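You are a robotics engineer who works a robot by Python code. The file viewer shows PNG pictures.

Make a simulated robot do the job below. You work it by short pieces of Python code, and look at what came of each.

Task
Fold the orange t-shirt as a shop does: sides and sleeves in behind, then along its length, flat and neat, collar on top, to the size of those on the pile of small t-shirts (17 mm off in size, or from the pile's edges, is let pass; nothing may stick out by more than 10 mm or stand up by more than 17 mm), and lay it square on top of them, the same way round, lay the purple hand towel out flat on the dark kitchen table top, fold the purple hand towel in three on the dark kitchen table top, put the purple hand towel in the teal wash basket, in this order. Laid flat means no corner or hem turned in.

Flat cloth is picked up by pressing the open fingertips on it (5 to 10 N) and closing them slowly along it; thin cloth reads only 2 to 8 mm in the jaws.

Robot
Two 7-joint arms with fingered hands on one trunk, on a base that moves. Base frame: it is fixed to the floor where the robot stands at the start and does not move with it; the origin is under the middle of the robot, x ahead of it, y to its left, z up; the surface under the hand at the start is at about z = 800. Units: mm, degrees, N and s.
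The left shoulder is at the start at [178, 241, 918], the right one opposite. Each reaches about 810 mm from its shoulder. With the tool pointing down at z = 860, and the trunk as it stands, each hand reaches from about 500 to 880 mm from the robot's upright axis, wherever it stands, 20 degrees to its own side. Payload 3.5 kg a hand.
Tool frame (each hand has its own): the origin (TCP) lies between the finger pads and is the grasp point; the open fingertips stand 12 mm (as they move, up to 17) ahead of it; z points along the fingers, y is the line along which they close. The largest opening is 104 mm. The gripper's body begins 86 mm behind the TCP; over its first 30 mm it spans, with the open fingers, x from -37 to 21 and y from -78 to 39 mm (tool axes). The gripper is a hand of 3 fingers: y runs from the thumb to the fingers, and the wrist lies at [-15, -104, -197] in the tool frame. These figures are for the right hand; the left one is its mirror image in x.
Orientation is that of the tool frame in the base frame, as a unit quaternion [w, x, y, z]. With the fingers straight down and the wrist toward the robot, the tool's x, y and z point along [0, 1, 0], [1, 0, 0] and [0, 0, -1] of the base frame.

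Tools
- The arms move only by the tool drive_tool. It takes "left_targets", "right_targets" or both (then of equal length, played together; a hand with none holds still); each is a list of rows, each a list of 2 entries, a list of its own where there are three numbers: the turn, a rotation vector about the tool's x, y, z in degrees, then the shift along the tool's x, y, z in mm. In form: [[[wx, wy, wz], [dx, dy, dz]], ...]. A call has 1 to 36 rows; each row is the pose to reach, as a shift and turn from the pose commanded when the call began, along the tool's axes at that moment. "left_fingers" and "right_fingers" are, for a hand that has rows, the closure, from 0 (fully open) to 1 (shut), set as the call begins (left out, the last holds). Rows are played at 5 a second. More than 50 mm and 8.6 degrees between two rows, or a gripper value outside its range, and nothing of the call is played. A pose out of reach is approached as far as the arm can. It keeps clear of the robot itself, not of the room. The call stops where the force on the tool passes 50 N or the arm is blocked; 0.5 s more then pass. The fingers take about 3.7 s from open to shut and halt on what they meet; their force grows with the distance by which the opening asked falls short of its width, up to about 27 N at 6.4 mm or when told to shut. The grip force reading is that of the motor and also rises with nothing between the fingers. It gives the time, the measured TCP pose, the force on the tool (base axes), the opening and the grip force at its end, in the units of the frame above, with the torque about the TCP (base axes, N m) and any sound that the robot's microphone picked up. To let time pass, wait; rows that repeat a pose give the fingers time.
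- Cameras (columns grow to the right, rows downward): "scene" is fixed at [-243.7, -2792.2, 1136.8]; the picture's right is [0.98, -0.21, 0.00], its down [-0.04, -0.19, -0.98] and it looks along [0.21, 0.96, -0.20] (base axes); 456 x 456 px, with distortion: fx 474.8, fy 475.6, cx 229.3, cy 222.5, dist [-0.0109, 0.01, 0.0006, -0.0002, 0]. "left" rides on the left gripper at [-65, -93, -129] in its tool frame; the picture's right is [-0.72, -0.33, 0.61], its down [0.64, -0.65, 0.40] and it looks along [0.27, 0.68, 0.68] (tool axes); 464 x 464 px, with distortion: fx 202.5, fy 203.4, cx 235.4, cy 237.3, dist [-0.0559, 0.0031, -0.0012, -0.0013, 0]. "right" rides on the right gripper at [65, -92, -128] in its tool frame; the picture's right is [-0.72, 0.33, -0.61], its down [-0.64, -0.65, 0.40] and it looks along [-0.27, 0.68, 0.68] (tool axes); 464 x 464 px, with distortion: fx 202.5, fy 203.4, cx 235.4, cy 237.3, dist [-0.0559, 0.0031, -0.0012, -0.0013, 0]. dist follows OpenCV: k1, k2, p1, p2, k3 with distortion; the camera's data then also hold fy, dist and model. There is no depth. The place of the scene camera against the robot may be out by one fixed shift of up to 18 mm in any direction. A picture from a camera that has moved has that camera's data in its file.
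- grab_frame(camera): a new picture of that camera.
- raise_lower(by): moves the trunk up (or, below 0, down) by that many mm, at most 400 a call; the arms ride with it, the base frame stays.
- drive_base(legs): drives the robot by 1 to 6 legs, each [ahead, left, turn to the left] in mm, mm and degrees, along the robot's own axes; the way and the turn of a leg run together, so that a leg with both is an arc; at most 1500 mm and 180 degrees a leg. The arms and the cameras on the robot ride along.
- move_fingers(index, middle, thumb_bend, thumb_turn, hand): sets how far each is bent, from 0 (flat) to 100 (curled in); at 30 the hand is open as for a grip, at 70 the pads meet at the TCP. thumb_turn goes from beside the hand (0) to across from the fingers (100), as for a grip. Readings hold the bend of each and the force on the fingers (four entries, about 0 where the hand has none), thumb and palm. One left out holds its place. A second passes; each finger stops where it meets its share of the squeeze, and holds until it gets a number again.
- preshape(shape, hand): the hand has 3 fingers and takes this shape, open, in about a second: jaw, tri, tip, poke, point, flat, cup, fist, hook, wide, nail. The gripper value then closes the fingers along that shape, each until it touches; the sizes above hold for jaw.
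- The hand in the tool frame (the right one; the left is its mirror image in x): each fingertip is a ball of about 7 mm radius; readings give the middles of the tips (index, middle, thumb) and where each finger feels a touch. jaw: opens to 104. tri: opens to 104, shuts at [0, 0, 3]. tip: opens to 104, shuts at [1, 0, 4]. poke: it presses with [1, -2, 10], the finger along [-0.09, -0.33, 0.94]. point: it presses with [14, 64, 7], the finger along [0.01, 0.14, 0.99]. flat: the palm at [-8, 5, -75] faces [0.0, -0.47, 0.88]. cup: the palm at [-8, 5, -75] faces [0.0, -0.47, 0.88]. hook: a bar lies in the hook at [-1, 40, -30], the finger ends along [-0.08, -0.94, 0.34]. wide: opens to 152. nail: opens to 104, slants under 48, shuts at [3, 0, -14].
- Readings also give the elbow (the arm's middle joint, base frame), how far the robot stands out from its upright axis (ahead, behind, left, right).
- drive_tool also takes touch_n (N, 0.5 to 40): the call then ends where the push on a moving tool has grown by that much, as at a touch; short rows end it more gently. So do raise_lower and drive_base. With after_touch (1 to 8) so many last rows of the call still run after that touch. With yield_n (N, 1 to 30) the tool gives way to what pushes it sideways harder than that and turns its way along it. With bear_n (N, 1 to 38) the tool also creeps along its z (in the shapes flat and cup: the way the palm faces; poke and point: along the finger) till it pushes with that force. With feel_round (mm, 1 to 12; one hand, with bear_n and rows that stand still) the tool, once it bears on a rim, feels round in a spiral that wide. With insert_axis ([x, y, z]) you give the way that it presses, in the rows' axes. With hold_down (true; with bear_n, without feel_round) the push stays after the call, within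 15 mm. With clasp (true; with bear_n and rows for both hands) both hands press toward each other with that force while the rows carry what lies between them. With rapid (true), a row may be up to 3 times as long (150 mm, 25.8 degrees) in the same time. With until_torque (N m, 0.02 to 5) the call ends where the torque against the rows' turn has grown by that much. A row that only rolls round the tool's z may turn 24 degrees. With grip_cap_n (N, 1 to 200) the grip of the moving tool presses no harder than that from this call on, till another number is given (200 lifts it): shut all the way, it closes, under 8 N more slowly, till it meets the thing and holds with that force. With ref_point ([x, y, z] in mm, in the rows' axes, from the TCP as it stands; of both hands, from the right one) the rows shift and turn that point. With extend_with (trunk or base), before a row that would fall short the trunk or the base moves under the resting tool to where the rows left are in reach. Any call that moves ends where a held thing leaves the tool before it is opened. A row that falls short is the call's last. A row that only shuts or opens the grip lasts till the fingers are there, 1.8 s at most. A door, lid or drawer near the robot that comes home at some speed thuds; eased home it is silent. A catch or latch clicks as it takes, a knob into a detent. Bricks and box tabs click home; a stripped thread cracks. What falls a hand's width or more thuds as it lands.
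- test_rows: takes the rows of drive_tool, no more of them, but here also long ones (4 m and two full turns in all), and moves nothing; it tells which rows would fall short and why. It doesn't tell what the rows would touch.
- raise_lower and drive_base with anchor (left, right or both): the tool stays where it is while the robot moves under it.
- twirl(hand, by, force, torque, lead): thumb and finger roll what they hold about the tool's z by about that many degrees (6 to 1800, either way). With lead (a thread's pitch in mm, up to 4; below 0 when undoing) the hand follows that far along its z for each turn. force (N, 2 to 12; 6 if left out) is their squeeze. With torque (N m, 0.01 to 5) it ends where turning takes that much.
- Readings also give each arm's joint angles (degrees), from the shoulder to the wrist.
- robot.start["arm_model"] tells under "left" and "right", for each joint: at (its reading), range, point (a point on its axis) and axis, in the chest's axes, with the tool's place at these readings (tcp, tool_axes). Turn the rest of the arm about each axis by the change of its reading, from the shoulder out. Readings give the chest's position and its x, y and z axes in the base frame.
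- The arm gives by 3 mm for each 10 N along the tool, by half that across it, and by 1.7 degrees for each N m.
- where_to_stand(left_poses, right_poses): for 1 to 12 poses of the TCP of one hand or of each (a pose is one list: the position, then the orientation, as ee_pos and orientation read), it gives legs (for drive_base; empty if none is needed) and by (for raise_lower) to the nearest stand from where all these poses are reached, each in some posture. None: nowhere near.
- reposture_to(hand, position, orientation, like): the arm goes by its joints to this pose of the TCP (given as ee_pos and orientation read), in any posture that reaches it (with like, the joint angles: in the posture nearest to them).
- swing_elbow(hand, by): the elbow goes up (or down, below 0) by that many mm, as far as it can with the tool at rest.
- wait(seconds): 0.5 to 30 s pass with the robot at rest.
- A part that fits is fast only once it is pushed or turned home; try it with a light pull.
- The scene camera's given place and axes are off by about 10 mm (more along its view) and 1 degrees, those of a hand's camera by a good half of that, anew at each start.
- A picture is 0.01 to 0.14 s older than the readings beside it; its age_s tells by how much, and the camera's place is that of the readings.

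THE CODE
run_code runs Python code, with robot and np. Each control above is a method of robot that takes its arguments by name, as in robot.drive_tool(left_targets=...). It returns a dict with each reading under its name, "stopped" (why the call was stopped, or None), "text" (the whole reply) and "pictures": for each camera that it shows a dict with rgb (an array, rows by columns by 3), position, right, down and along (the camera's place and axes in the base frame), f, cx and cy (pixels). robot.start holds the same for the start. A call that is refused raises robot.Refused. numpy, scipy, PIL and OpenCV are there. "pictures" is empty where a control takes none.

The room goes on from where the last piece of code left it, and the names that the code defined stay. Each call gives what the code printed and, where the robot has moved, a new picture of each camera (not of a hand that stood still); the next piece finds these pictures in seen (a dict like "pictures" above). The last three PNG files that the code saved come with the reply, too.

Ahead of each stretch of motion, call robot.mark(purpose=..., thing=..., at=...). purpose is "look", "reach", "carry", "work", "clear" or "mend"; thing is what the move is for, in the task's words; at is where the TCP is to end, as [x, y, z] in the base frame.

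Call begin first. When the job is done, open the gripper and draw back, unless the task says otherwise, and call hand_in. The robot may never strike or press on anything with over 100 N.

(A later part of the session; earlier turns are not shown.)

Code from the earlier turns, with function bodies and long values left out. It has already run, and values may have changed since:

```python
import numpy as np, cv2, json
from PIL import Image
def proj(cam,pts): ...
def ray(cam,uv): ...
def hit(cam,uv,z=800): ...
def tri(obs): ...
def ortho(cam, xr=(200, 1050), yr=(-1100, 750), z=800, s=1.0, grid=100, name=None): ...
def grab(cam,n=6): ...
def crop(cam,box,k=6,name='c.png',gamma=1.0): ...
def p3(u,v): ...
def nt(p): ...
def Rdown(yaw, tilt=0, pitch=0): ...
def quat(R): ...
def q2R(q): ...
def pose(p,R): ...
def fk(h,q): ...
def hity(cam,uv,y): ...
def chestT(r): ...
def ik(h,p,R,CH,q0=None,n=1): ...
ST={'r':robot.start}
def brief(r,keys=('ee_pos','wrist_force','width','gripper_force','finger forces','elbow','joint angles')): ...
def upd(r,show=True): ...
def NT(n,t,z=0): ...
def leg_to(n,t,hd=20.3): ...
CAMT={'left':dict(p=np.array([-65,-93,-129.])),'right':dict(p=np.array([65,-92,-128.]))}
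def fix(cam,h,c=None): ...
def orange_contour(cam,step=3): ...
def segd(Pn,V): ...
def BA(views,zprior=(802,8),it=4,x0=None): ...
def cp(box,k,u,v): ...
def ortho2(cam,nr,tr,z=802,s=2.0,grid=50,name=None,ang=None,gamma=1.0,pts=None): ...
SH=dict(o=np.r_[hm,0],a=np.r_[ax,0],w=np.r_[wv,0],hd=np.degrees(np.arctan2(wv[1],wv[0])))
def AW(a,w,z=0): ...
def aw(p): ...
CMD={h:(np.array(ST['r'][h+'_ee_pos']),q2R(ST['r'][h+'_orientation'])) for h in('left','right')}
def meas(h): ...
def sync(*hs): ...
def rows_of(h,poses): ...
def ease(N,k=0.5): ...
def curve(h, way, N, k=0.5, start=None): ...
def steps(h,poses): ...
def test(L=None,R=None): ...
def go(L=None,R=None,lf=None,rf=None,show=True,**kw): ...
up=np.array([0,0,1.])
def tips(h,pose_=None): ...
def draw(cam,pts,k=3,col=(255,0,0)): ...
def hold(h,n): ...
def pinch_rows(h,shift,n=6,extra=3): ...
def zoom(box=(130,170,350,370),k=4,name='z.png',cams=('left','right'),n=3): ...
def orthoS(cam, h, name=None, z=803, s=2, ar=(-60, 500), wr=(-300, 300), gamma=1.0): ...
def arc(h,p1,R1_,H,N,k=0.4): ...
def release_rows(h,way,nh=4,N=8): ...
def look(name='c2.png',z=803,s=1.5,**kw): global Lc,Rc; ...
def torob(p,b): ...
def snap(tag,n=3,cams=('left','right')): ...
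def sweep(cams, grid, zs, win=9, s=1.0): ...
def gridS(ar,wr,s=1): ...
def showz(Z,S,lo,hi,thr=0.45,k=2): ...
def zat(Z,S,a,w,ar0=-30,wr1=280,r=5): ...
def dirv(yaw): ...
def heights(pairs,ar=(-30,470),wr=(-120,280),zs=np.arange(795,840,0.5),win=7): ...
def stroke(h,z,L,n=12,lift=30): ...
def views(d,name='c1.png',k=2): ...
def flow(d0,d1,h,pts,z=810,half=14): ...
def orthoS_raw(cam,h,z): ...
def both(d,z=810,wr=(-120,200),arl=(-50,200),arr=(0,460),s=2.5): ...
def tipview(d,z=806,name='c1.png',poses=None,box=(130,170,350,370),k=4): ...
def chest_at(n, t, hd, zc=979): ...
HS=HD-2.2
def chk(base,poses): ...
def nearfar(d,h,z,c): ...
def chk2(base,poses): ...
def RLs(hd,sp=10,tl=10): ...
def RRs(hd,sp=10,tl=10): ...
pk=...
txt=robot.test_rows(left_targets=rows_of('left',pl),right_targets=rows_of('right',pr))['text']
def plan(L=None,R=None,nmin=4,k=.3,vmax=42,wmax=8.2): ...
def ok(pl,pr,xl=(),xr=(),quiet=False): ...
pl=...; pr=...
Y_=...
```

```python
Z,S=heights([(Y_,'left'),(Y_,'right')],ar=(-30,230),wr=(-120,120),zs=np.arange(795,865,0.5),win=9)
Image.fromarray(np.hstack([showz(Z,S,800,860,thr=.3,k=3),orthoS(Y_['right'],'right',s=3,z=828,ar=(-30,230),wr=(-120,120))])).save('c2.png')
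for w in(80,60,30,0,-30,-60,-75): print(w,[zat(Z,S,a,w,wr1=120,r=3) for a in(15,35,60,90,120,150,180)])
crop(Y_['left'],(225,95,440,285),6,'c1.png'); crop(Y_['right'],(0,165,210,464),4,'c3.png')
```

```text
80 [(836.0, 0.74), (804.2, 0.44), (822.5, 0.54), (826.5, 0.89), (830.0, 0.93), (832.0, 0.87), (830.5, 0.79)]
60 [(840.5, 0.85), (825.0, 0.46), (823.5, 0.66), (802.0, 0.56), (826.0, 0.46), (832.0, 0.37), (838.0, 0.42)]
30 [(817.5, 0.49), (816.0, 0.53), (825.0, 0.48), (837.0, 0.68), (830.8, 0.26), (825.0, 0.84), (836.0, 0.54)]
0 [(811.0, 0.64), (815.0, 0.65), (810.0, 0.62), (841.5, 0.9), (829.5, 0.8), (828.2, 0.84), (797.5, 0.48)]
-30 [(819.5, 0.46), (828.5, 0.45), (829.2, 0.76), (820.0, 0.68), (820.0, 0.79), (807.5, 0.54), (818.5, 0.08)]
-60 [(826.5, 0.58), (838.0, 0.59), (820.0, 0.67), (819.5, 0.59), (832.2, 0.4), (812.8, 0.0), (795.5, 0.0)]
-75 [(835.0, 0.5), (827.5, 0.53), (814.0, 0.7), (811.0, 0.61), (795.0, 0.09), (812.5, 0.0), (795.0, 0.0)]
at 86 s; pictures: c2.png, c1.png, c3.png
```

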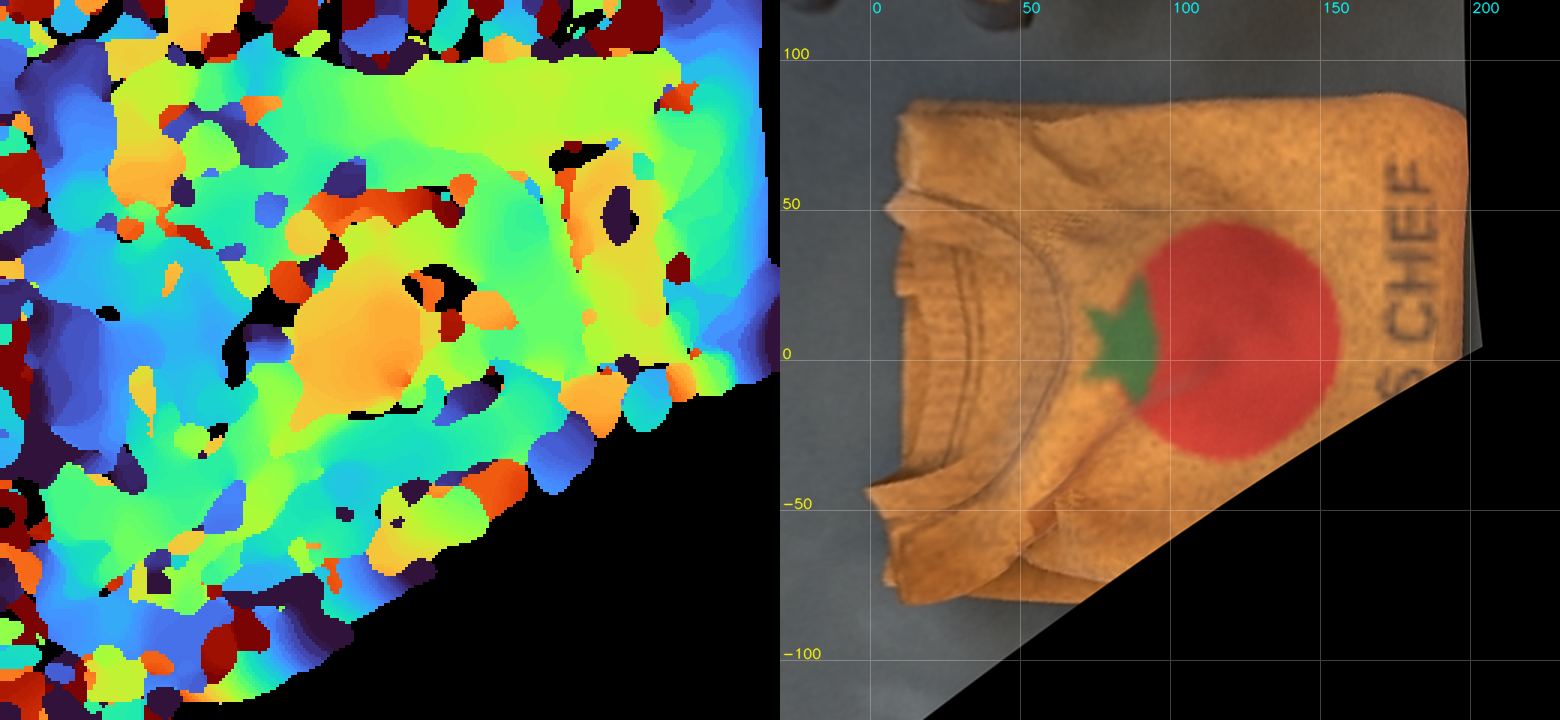

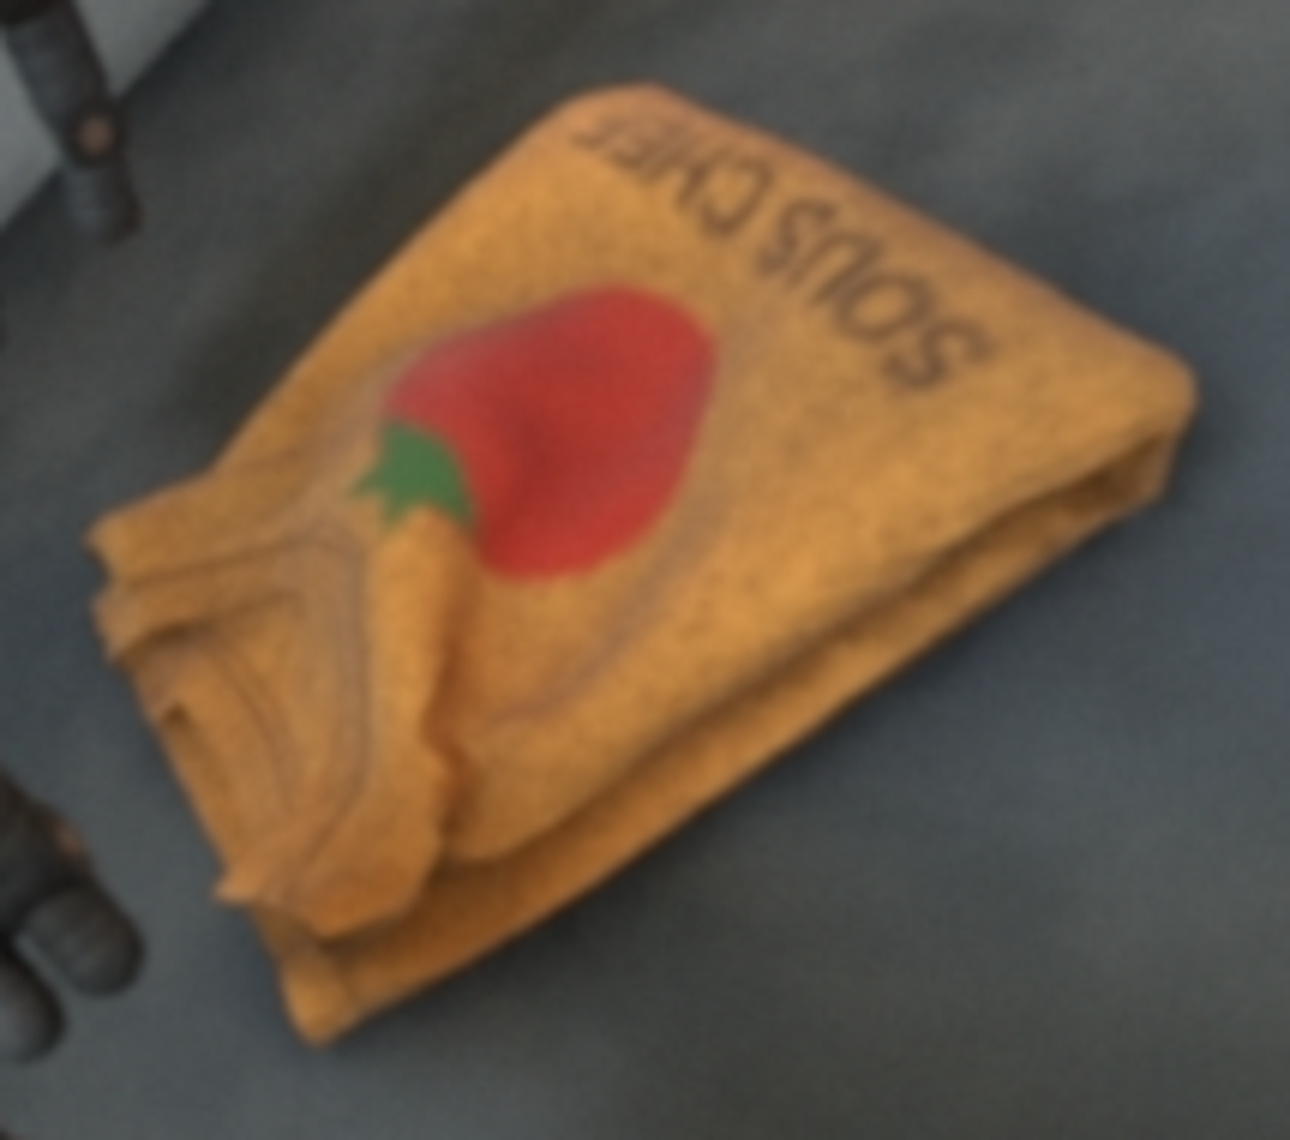

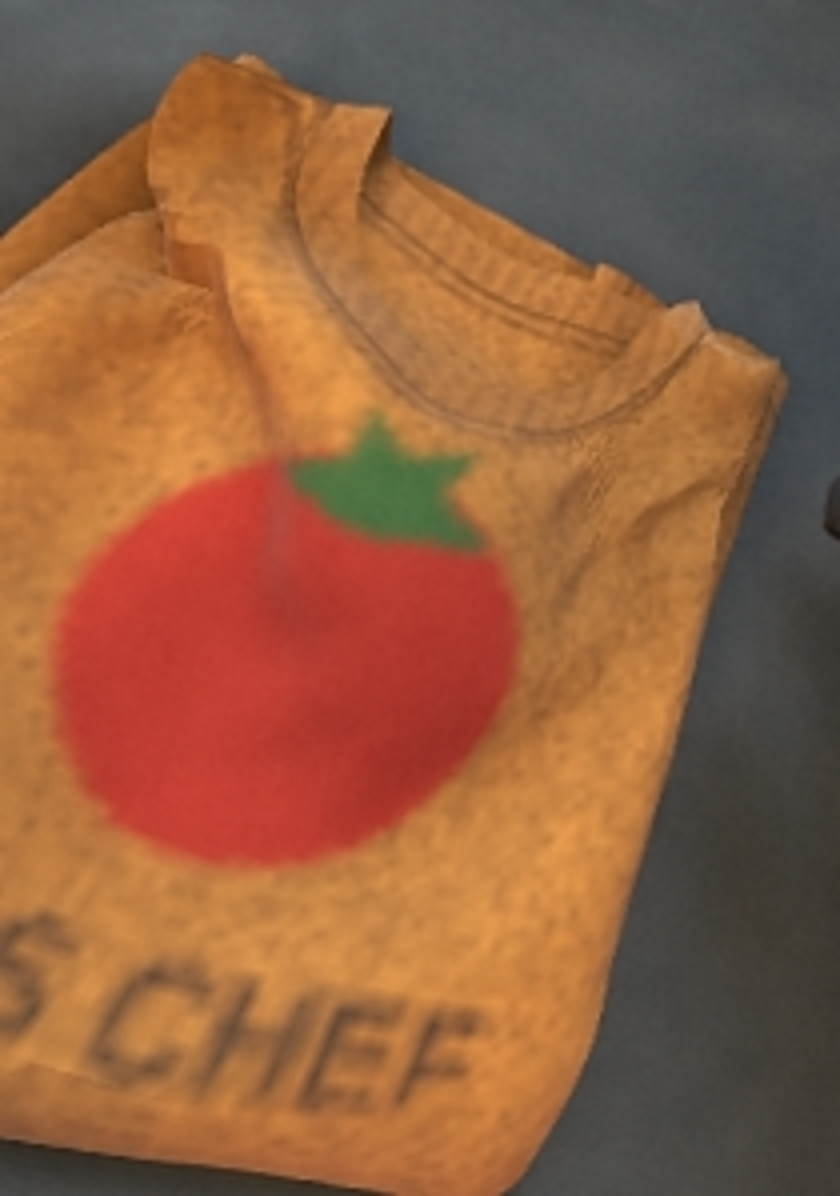

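```python
lg=leg_to(90,-130,52);print(lg)
robot.mark(purpose='reach',thing='orange t-shirt',at=[float(v) for v in AW(22,72,850)])
r=upd(robot.drive_base(legs=[lg],anchor='both')); sync(); print(r['stands out'],nt(np.r_[r['robot x, y, heading'][:2],0]),nt(np.array(r['left_elbow'])))
```

```text
[-26.817938004586377, -64.20146239571788, 31.7]
stopped: None t 91.0 base [126.6, -89.6, 52.2] chest [212.8, 17.4, 979.3]
  left ee_pos [497.4, 286.0, 914.9] | wrist_force [0.5, 0.4, -0.8] | width 27.2 | gripper_force 0.1 | finger forces [0.0, 0.0, 0.0, 0.1, 0.1, 0.0] | elbow [162.0, 425.0, 1094.0] | joint angles [136.0, 14.8, -88.1, 105.7, 82.7, -71.7, 61.2]
  right ee_pos [719.0, 286.3, 904.9] | wrist_force [0.1, 0.4, -0.3] | width 28.8 | gripper_force 0.1 | finger forces [0.0, 0.0, 0.0, 0.0, 0.0, 0.1] | elbow [705.0, -91.0, 1053.0] | joint angles [135.7, 50.7, -100.4, 87.7, 106.7, -61.8, -3.4]
[720.0, 240.0, 340.0, 520.0] [  87.7 -128.     0. ] [ 299.4  342.4 1094. ]
at 91 s; pictures: scene, right
```

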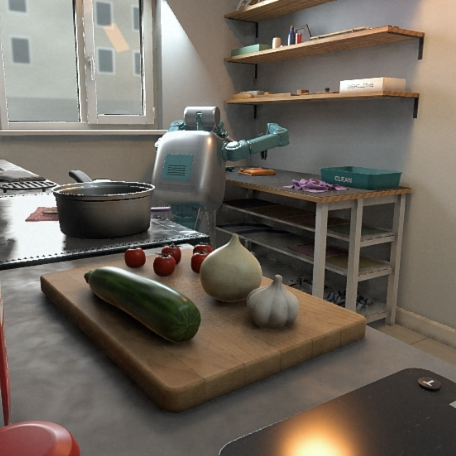

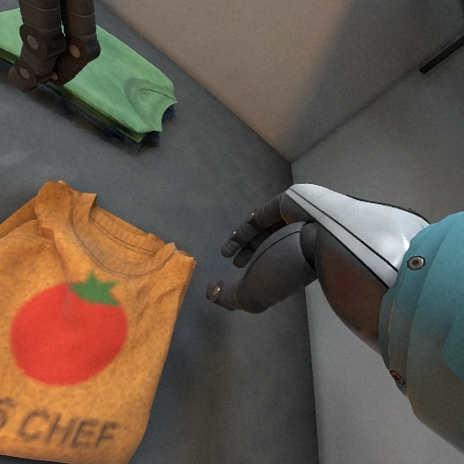

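```python
RLp=RLs(HS+90);RRp=RRs(HS+90)
def tcp_for(th,R,half=29): return th+R[:,1]*half
hL=tcp_for(AW(30,-66,865),RLp);hR=tcp_for(AW(30,69,865),RRp)
pl,pr=plan([(AW(5,-85,900),RLs(HS+65)),(hL,RLp)],[(AW(20,78,890),RRs(HS+85,5,5)),(hR,RRp)])
def pair(c,hd,half=67.5):
    l=np.array([-np.sin(np.radians(hd)),np.cos(np.radians(hd)),0]); return (c+l*half,RLs(hd)),(c-l*half,RRs(hd))
seq=[pair(AW(22,3,813),HS+90),pair(AW(90,3,950),HS+90),pair(AW(120,3,1080),HS+90),pair(NT(580,130,1090),60),pair(NT(470,288,1070),21.5),pair(NT(560,288,980),21.5),pair(NT(645,288,860),21.5)]
print(len(pl))
if ok(pl,pr,[s[0] for s in seq],[s[1] for s in seq]):
    r=go(pl,pr,lf=0.58,rf=0.58); sync()
    Z_=snap('pick hover',4); views(Z_)
    both(Z_,z=825,wr=(-130,130),arl=(-60,270),arr=(-60,270))
```

```text
12
left hand would fall short: row 14, 15, 16 (row 14: joint 2 at its end (1 is at the shoulder); short by 46.0 mm and 0.0 degrees; another posture of the arm reaches the last pose; with extend_with the robot looks for a place from which the rows are in reach)
at 91 s; pictures: scene
```

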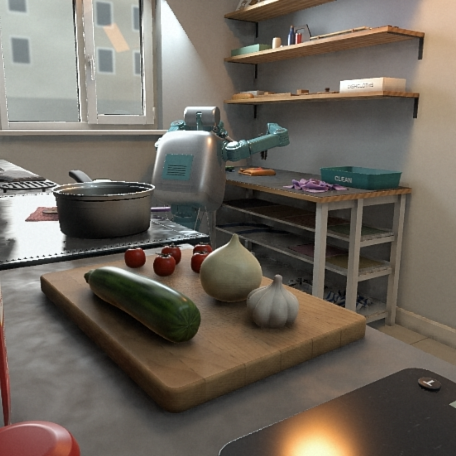

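```python
seq=[pair(AW(28,3,813),HS+90),pair(AW(35,3,880),HS+90),pair(AW(30,0,950),HS+88),pair(AW(15,-15,1020),HS+80),pair(NT(630,140,1060),72),pair(NT(540,230,1065),45),pair(NT(470,288,1060),21.5),pair(NT(560,288,980),21.5),pair(NT(645,288,860),21.5)]
if ok(pl,pr,[s[0] for s in seq],[s[1] for s in seq]):
    robot.mark(purpose='reach',thing='orange t-shirt',at=[float(v) for v in hR])
    r=go(pl,pr,lf=0.58,rf=0.58); sync()
    Z_=snap('pick hover',4); views(Z_)
    both(Z_,z=825,wr=(-130,130),arl=(-60,270),arr=(-60,270))
```

```text
every row is in reach
stopped: None t 93.9 base [126.6, -89.6, 52.2] chest [212.7, 17.4, 979.4]
  left ee_pos [566.4, 299.2, 865.0] | wrist_force [-0.2, 0.7, 0.9] | width 42.0 | gripper_force 0.1 | finger forces [0.1, 0.1, 0.0, 0.1, 0.1, 0.1] | elbow [278.0, 330.0, 1070.0] | joint angles [132.6, -14.1, -95.8, 74.9, 77.2, -100.5, 128.4]
  right ee_pos [687.1, 329.4, 865.7] | wrist_force [1.1, 0.2, 0.2] | width 44.0 | gripper_force 0.0 | finger forces [0.0, 0.1, 0.0, 0.0, 0.0, 0.1] | elbow [697.0, -16.0, 1019.0] | joint angles [122.7, 37.9, -92.3, 65.7, 123.2, -70.6, -31.3]
at 94 s; pictures: scene, right, left, c1.png, c2.png
```

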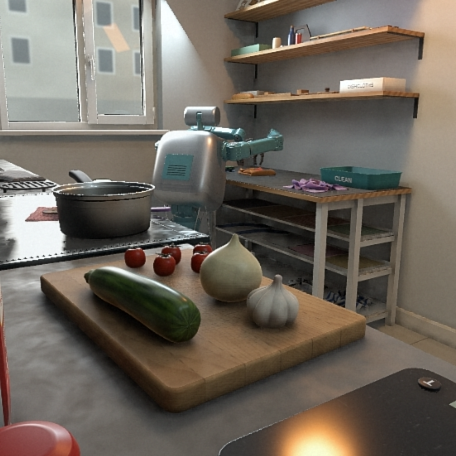

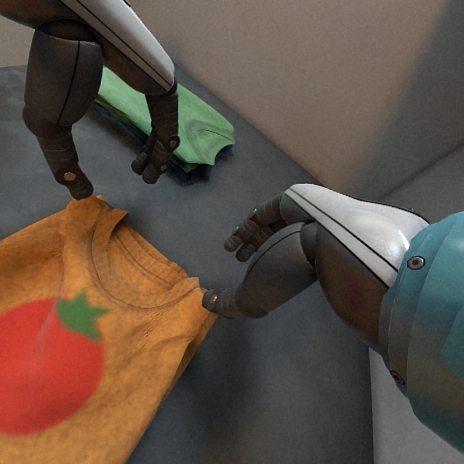

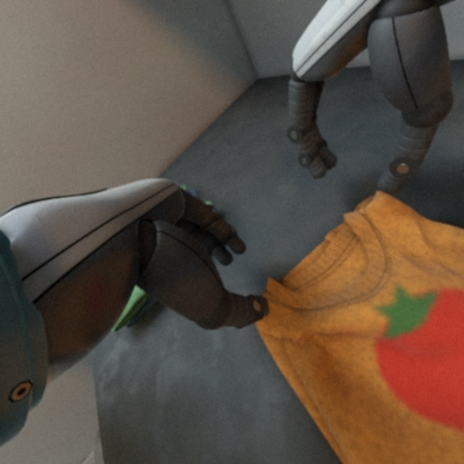

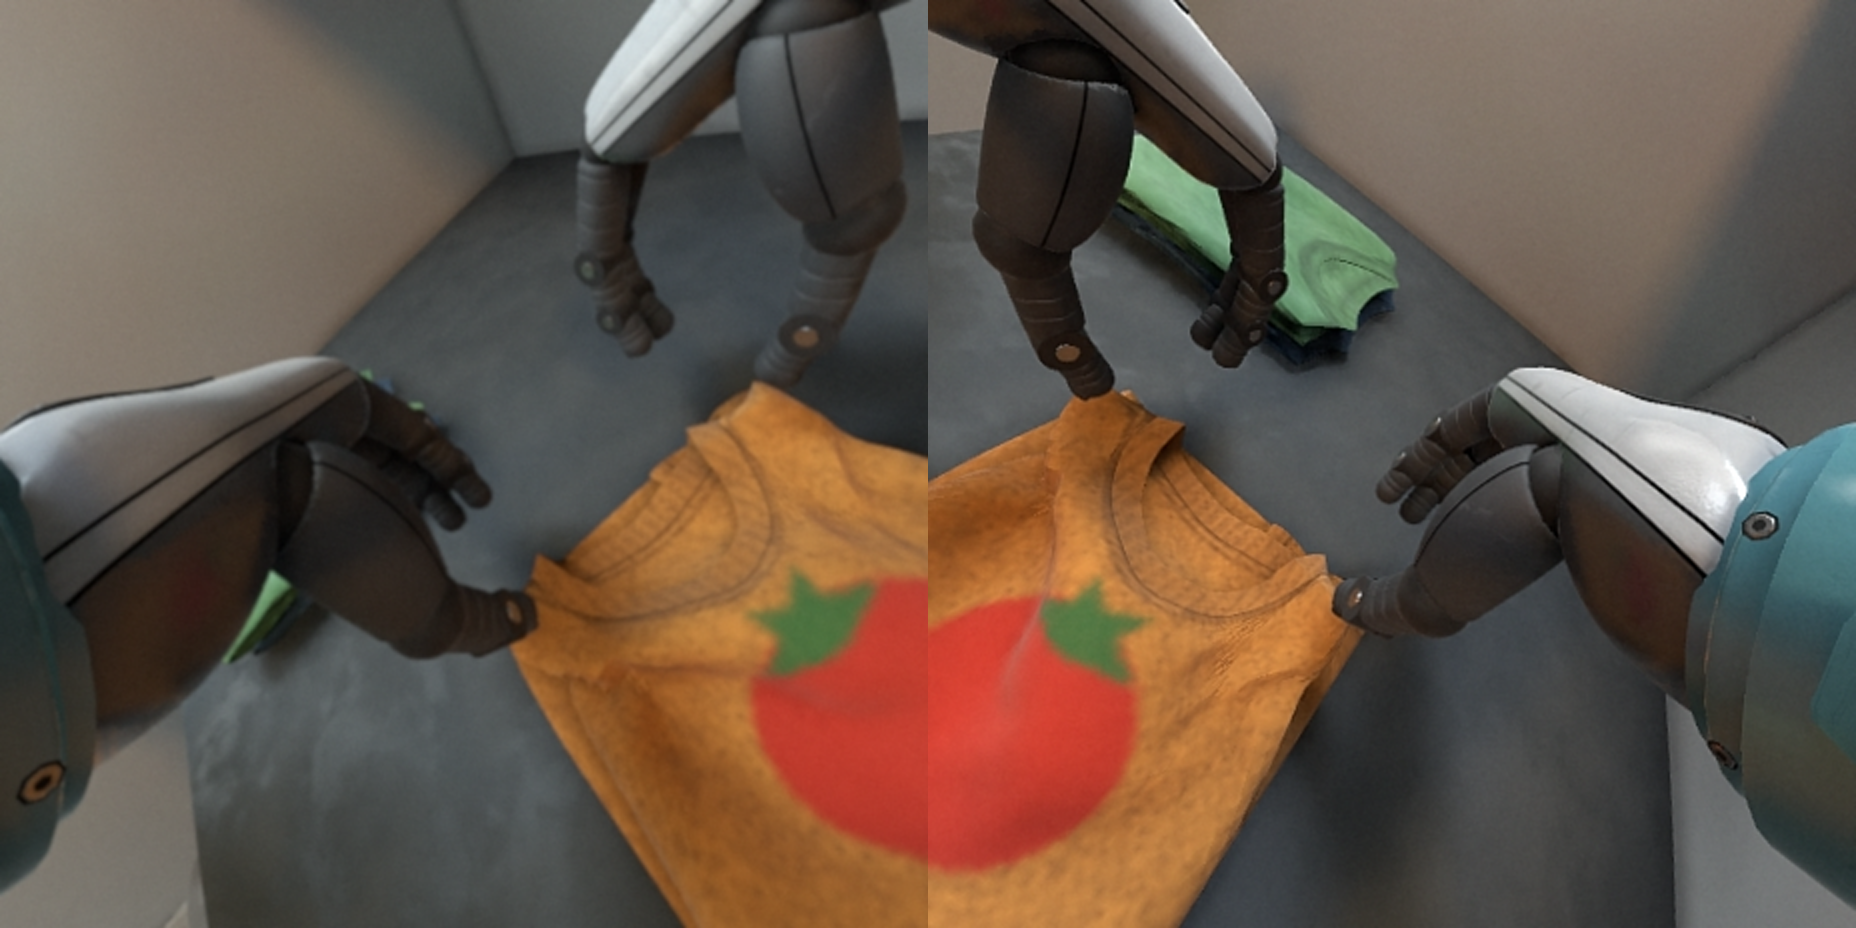

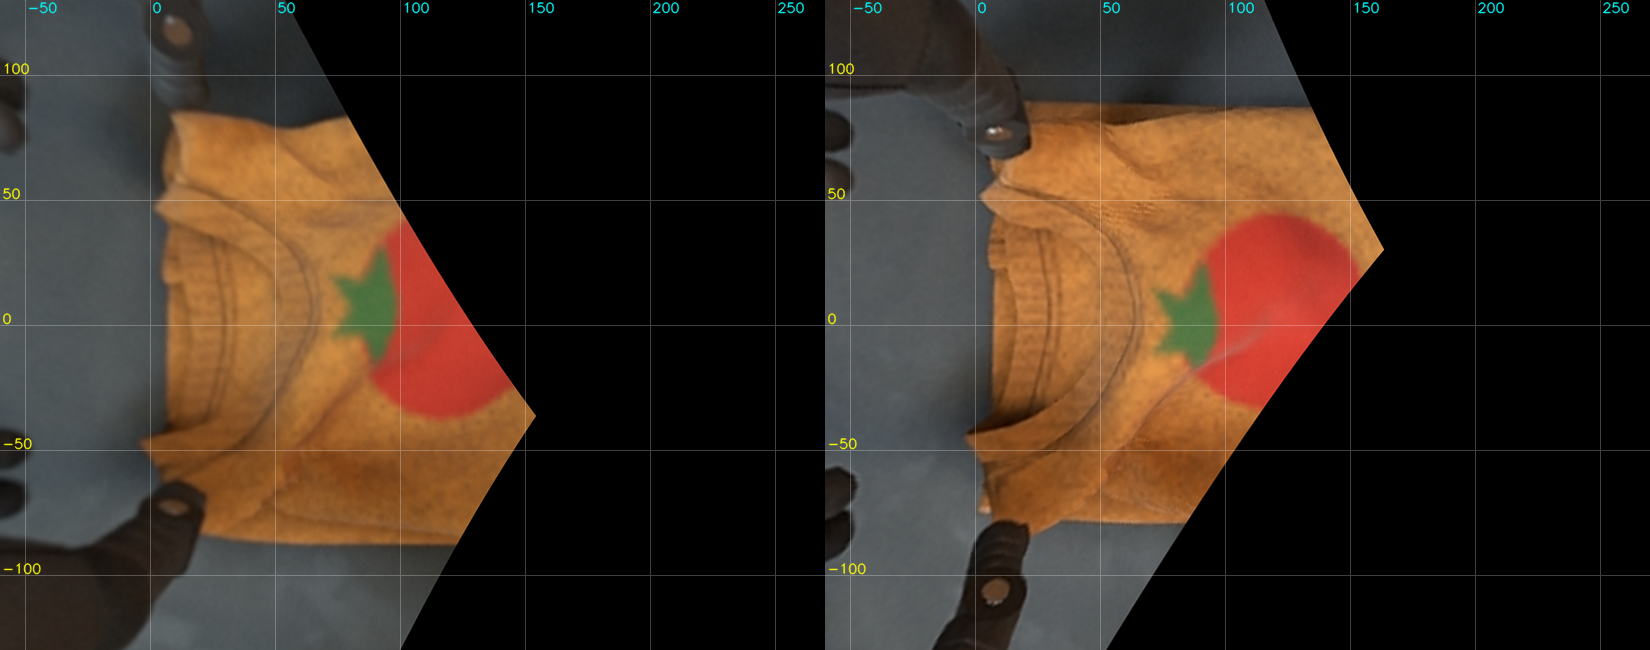

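```python
def sweep2(cams,grid,zs,win=6,P1=0.004):
    gs=[np.log(c['rgb'].astype(np.float32)[...,:2].mean(2)+5) for c in cams]; sc=[]
    for z in zs:
        ims=[];vs=[]
        for c,g in zip(cams,gs):
            uv=np.nan_to_num(proj(c,grid+up*z),nan=-10).astype(np.float32)
            om=((c['rgb'][...,0].astype(int)-c['rgb'][...,2])>35)|((c['rgb'][...,1].astype(int)-c['rgb'][...,2])>20)|((c['rgb'][...,2].astype(int)-c['rgb'][...,1])>25)
            v=cv2.remap(om.astype(np.float32),uv[...,0],uv[...,1],cv2.INTER_LINEAR,borderValue=0)
            im=cv2.remap(g,uv[...,0],uv[...,1],cv2.INTER_CUBIC,borderMode=cv2.BORDER_REPLICATE)
            im=cv2.GaussianBlur(im,(0,0),0.9)-cv2.GaussianBlur(im,(0,0),2.5); ims.append(np.tanh(im/0.015)*v);vs.append(v)
        t=0;n=0
        G=lambda x:cv2.GaussianBlur(x,(0,0),win/2)
        for i in range(len(ims)):
            for j in range(i):
                a,b=ims[i],ims[j];w=G(vs[i]*vs[j]);t=t+w*G(a*b)/np.sqrt(G(a*a)*G(b*b)+1e-3);n=n+w
        sc.append(t/np.maximum(n,0.8))
    sc=np.array(sc); cost=1-sc; D=len(zs); agg=np.zeros_like(cost)
    for axis in(1,2):
        for rev in(False,True):
            c=np.moveaxis(cost,axis,0); c=c[::-1] if rev else c; L=np.zeros_like(c); L[0]=c[0]
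            for i in range(1,len(c)):
                p=L[i-1]; m=p.min(0,keepdims=True); q=p.copy()
                for d in(1,2,3):
                    q[d:]=np.minimum(q[d:],p[:-d]+0.06*d**1.5); q[:-d]=np.minimum(q[:-d],p[d:]+0.06*d**1.5)
                L[i]=c[i]+np.minimum(q,m+2.5)-m
            L=L[::-1] if rev else L; agg+=np.moveaxis(L,0,axis)
    k=agg.argmin(0); return np.array(zs)[k],np.take_along_axis(sc,k[None],0)[0]
def hmap(pairs,grid,zs,align=True,**kw):
    cams=[fix(d[h],h) for d,h in pairs]
    if align:
        for i in range(1,len(cams)):
            best=None;b=cams[i]['position']-cams[0]['position'];b[2]=0;b=np.cross(up,b/np.linalg.norm(b))
            for s in(-3,-2,-1,0,1,2,3):
                c=dict(cams[i]);c['position']=c['position']+b*s
                S=sweep([cams[0],c],grid[::2,::2],zs[::2],win=8,s=0.5)[1]; v=np.mean(np.clip(S-.5,0,1))
                if best is None or v>best[0]: best=(v,s,c)
            cams[i]=best[2];print('shift',best[1],end='; ')
    return sweep2(cams,grid,zs,**kw)
def zimg(Z,S,lo,hi,k=3,thr=.25,step=20):
    im=showz(Z,S,lo,hi,thr=thr,k=k)
    for i in range(step//2,Z.shape[0],step):
        for j in range(step//2,Z.shape[1],step):
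            if S[i-2:i+3,j-2:j+3].mean()>thr: cv2.putText(im,f"{np.median(Z[i-2:i+3,j-2:j+3])-800:.0f}",(j*k-10,i*k+5),0,.5,(0,0,0),1,cv2.LINE_AA)
    return im
g=gridS((-30,230),(-120,120)); zs=np.arange(796,862,1.0)
Z,S=hmap([(Z_,'right'),(Z_,'left'),(Y_,'right')],g,zs)
Image.fromarray(np.hstack([zimg(Z,S,800,855),orthoS(Y_['right'],'right',s=3,z=828,ar=(-30,230),wr=(-120,120))])).save('c2.png')
```

```text
shift 0; shift -1;
at 94 s; pictures: c2.png
```

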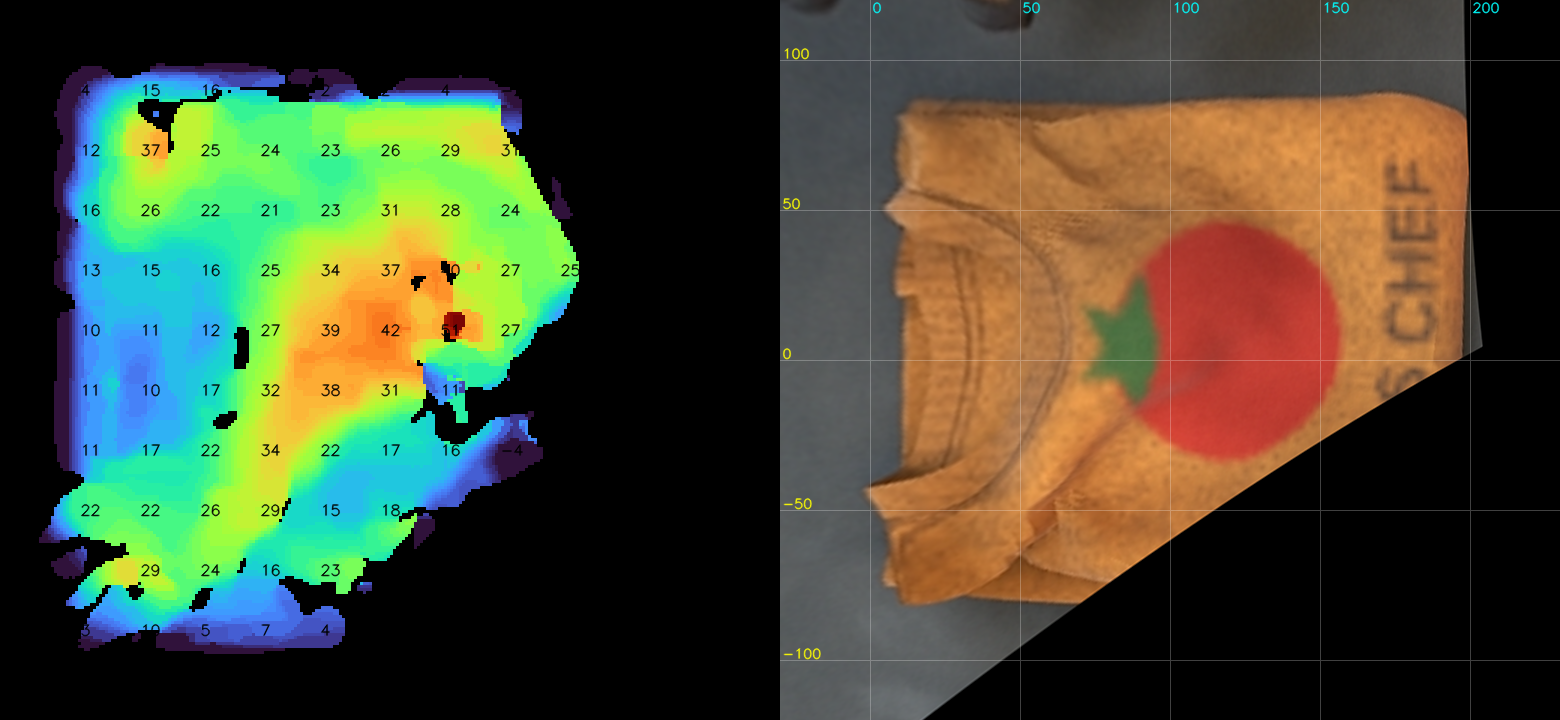

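```python
pk=[('L0','left',AW(15,-62,826),RLp),('R0','right',AW(15,68,826),RRp),('L1','left',AW(50,-55,940),RLp),('R1','right',AW(50,80,940),RRp),('L2','left',AW(0,-62,813),RLp),('R2','right',AW(0,72,813),RRp)]
for b in[(88,-128,52),(60,-128,52),(60,-150,52)]: chk2(b,pk)
print(nt(SH['a']))
Image.fromarray(np.hstack([orthoS(Z_['left'],'left',s=5,z=828,ar=(-30,110),wr=(-110,110)),orthoS(Z_['right'],'right',s=5,z=828,ar=(-30,110),wr=(-110,110))])).save('c2.png')
for h in('left','right'): print(h,aw(meas(h)[0]),aw(tips(h)).round(1).tolist())
```

```text
(88, -128, 52) L0:0(j2 -16 j4 76,j6 -99,j7 133,el t 206 z 1050) R0:0(j2 40 j4 68,j6 -67,j7 -34,el t -270 z 999) L1:1(j2 -23 j4 60,j6 -105,j7 121,el t 157 z 1102) R1:0(j2 40 j4 60,j6 -82,j7 -33,el t -276 z 1047) L2:0(j2 -14 j4 78,j6 -97,j7 133,el t 218 z 1044) R2:0(j2 37 j4 64,j6 -67,j7 -36,el t -253 z 993)
(60, -128, 52) L0:0(j2 -19 j4 66,j6 -99,j7 126,el t 190 z 1031) R0:0(j2 36 j4 56,j6 -71,j7 -41,el t -247 z 997) L1:16(j2 -23 j4 57,j6 -103,j7 118,el t 159 z 1094) R1:0(j2 35 j4 47,j6 -87,j7 -40,el t -245 z 1046) L2:0(j2 -18 j4 68,j6 -95,j7 127,el t 199 z 1037) R2:0(j2 32 j4 51,j6 -71,j7 -43,el t -227 z 990)
(60, -150, 52) L0:0(j2 -16 j4 69,j6 -96,j7 126,el t 184 z 1044) R0:0(j2 32 j4 51,j6 -72,j7 -41,el t -245 z 997) L1:4(j2 -23 j4 54,j6 -103,j7 115,el t 138 z 1090) R1:0(j2 30 j4 42,j6 -86,j7 -41,el t -244 z 1051) L2:0(j2 -14 j4 70,j6 -94,j7 126,el t 195 z 1038) R2:0(j2 27 j4 45,j6 -72,j7 -44,el t -223 z 990)
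[-0.1 -1.   0. ]
left [  1.5 -59.7 865. ] [[-26.1, -47.5, 862.3], [-29.3, -63.1, 859.2], [30.0, -65.3, 862.6]]
right [  1.7  64.7 865.7] [[-26.1, 54.4, 862.7], [-28.4, 70.9, 860.1], [30.7, 68.3, 862.1]]
at 94 s; pictures: c2.png
```

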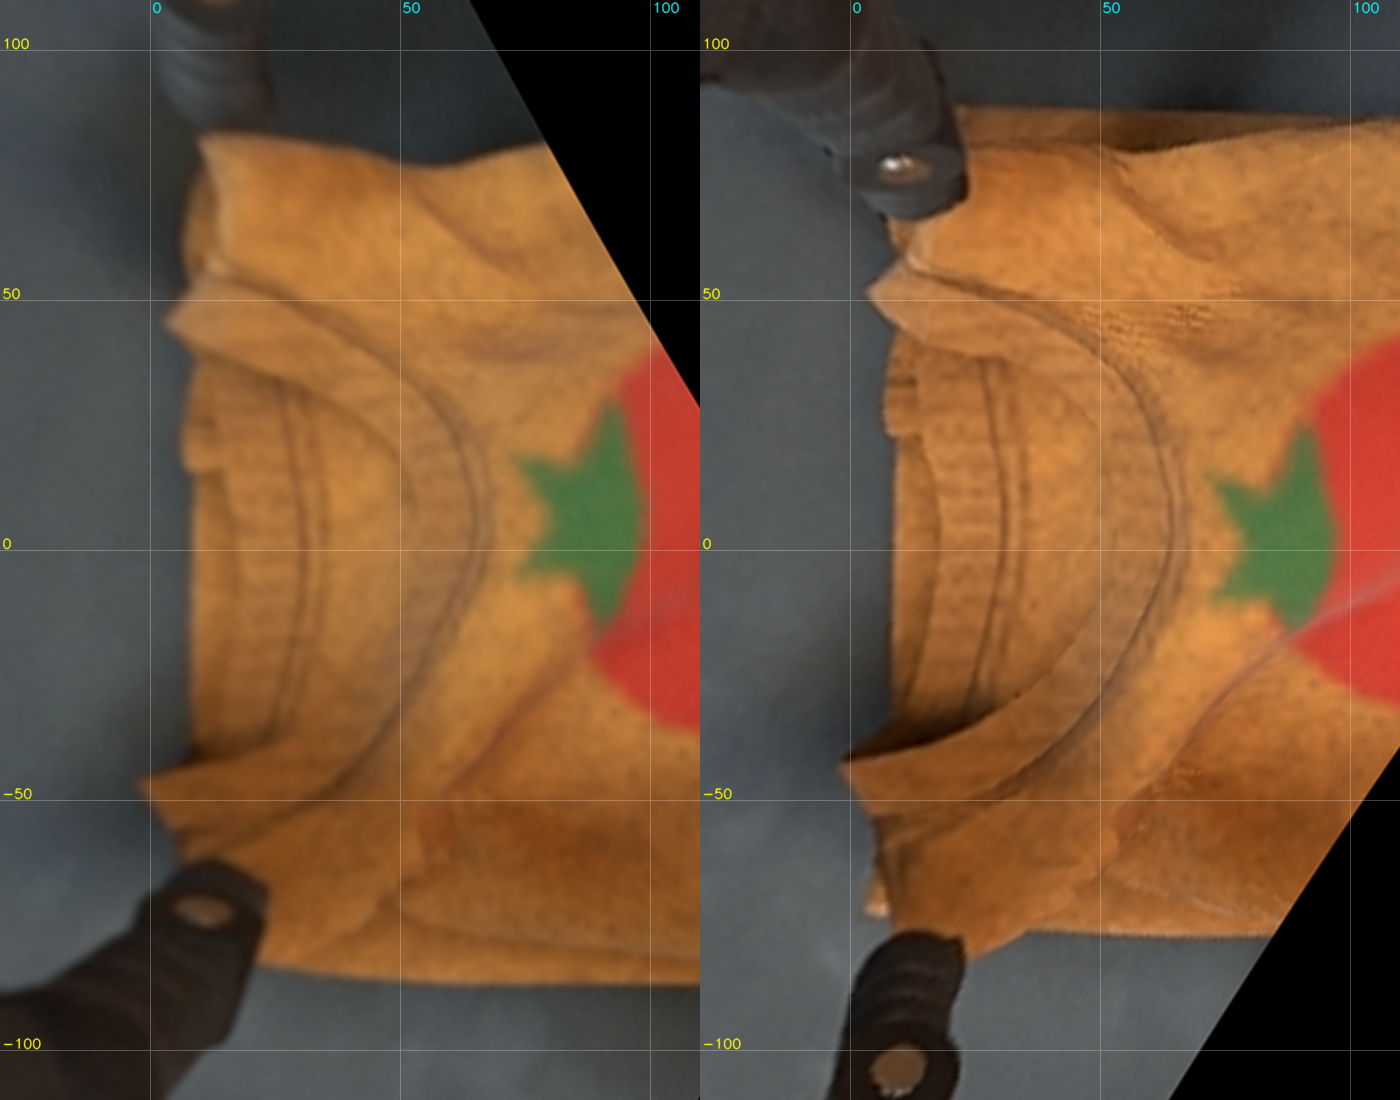

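```python
gL=(tcp_for(AW(38,-69,0),RLp)*[1,1,0]+up*827.5,RLp);gR=(tcp_for(AW(41,70,0),RRp)*[1,1,0]+up*828.5,RRp)
robot.mark(purpose='mend',thing='orange t-shirt',at=[float(v) for v in gR[0]])
r=go(curve('left',[gL],5),curve('right',[gR],5),show=False)
def prow(h,shift,n,extra):
    p,R=CMD[h]; d=R[:,1]*[1,1,0]; return [(p+d*shift*min(1,(i+1)/n),R) for i in range(n+extra)]
r=go(prow('left',-20,8,2),prow('right',-20,8,2),lf=1,rf=1)
for h in('left','right'): print(h,aw(meas(h)[0]),aw(tips(h)).round(1).tolist())
A2_=snap('re-pinch',3); views(A2_)
```

```text
stopped: None t 97.9 base [126.6, -89.7, 52.2] chest [212.5, 17.1, 980.1]
  left ee_pos [566.0, 269.9, 827.7] | wrist_force [-0.3, 0.4, 1.0] | width 0.0 | gripper_force 27.2 | finger forces [0.0, 0.0, 0.1, 0.0, 0.0, 0.0] | elbow [291.0, 322.0, 1043.0] | joint angles [127.0, -17.1, -95.7, 77.0, 73.1, -102.2, 133.8]
  right ee_pos [698.4, 301.3, 827.8] | wrist_force [0.5, 0.5, 0.6] | width 0.0 | gripper_force 19.2 | finger forces [0.0, 0.0, 0.0, 0.0, 0.1, 0.1] | elbow [708.0, -46.0, 1001.0] | joint angles [119.3, 44.3, -93.5, 72.0, 123.0, -66.9, -33.6]
left [ 29.8 -67.2 827.7] [[30.3, -60.3, 824.6], [28.9, -75.7, 821.7], [39.8, -68.1, 824.9]]
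right [ 31.8  68.8 827.8] [[29.8, 60.9, 825.4], [28.9, 78.5, 820.7], [40.5, 69.8, 822.5]]
at 99 s; pictures: scene, right, left, c1.png
```

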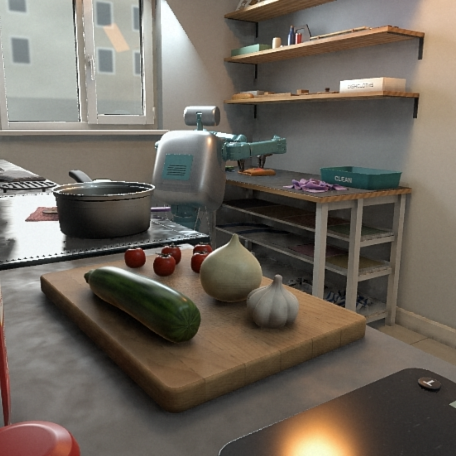

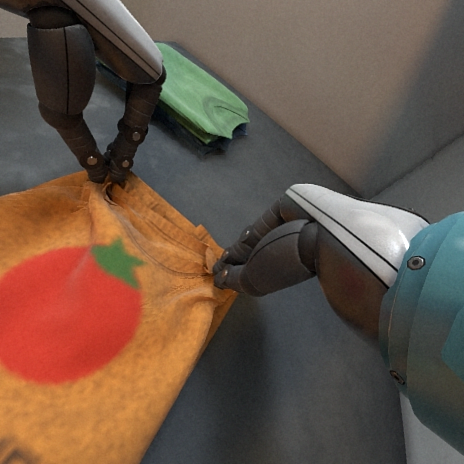

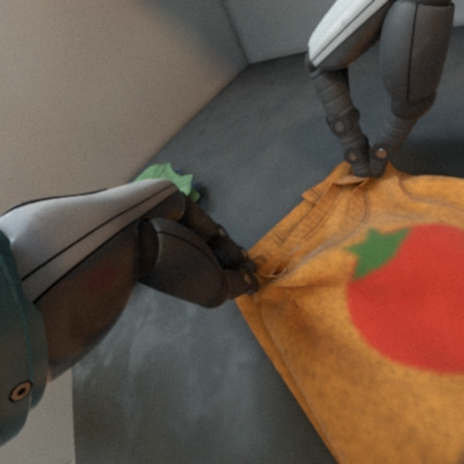

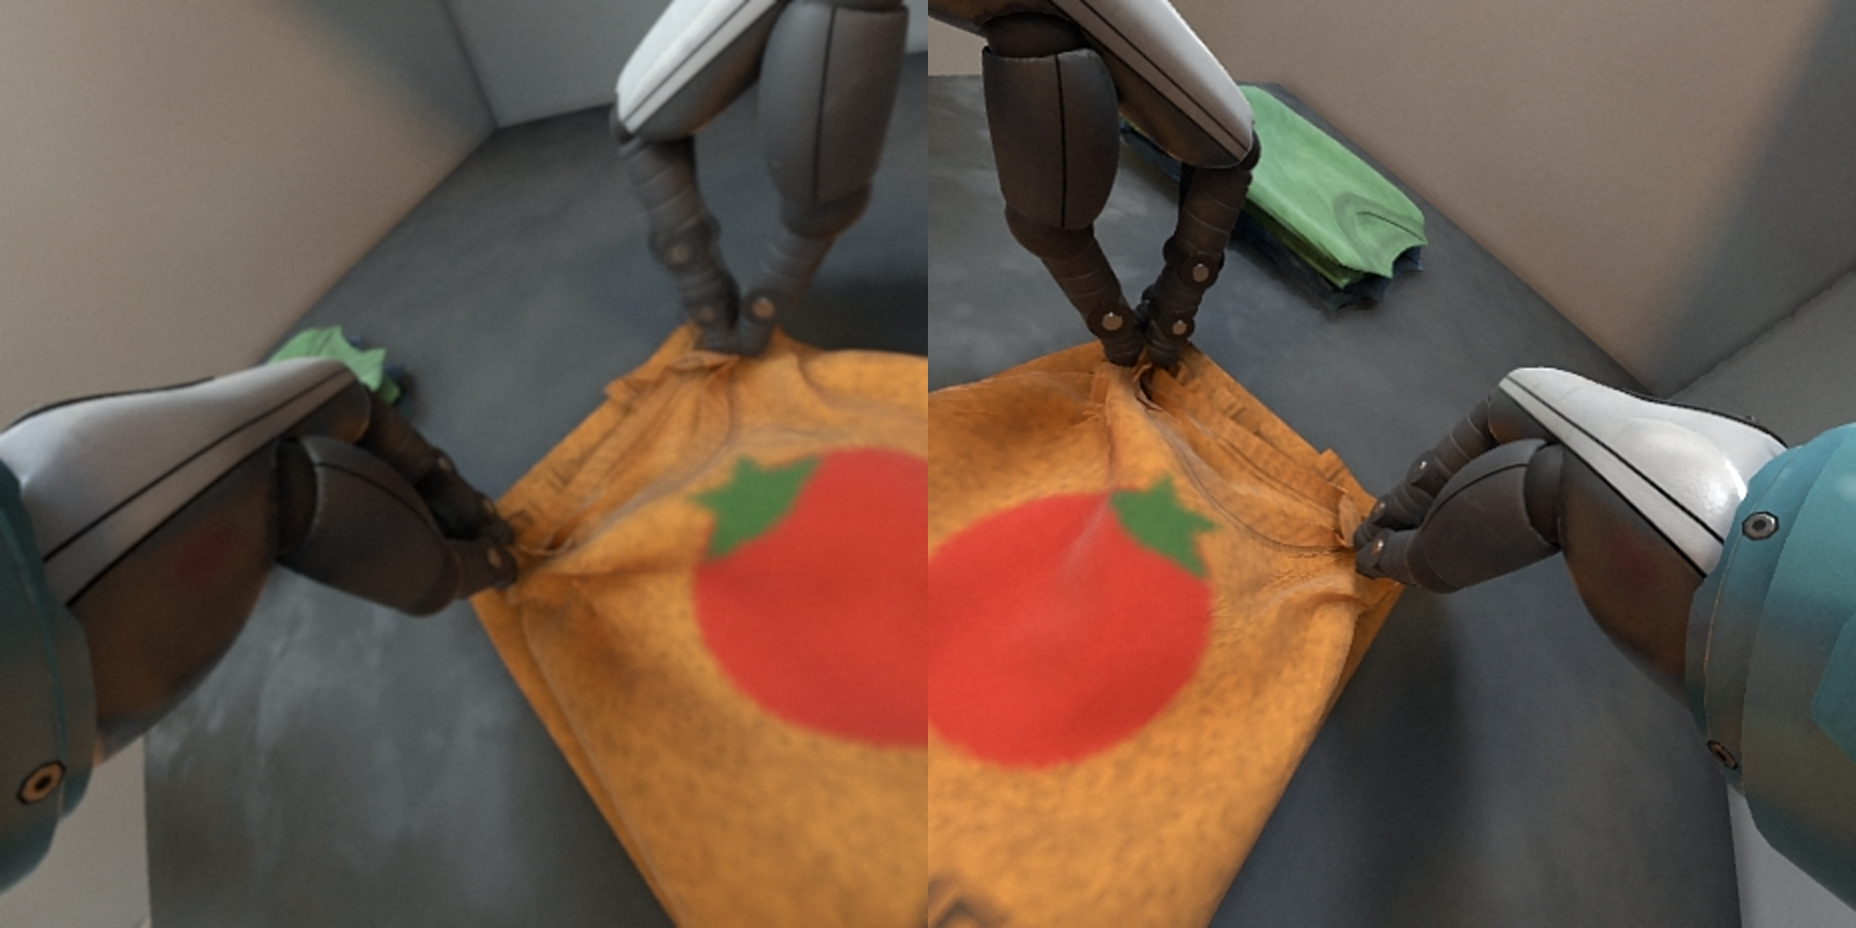

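```python
d1=AW(16,8,100)-AW(0,0)
pl,pr=plan([(CMD['left'][0]+d1*[.3,.3,.45],RLp),(CMD['left'][0]+d1,RLp)],[(CMD['right'][0]+d1*[.3,.3,.45],RRp),(CMD['right'][0]+d1,RRp)],nmin=7)
if ok(pl,pr):
    robot.mark(purpose='mend',thing='orange t-shirt',at=[float(v) for v in AW(330,60,928)])
    r=go(pl,pr); sync()
    B2_=snap('re-lift',3); views(B2_); S_=grab('scene',4); crop(S_,(215,135,335,200),10,'c3.png',0.8)
```

```text
every row is in reach
stopped: None t 104.1 base [126.6, -89.6, 52.2] chest [212.5, 17.1, 980.2]
  left ee_pos [576.8, 256.9, 927.1] | wrist_force [1.1, -0.1, 0.3] | width 0.0 | gripper_force 27.0 | finger forces [0.0, 0.1, 0.0, 0.1, 0.0, 0.0] | elbow [288.1, 286.1, 1098.0] | joint angles [139.5, -21.1, -90.3, 65.1, 81.8, -105.4, 124.0]
  right ee_pos [710.6, 287.9, 927.6] | wrist_force [0.9, 0.0, -0.1] | width 0.0 | gripper_force 27.0 | finger forces [0.0, 0.0, 0.1, 0.1, 0.0, 0.0] | elbow [699.0, -42.0, 1045.0] | joint angles [129.3, 42.2, -91.6, 64.1, 126.2, -79.4, -32.4]
at 104 s; pictures: scene, right, left, c1.png, c3.png
```

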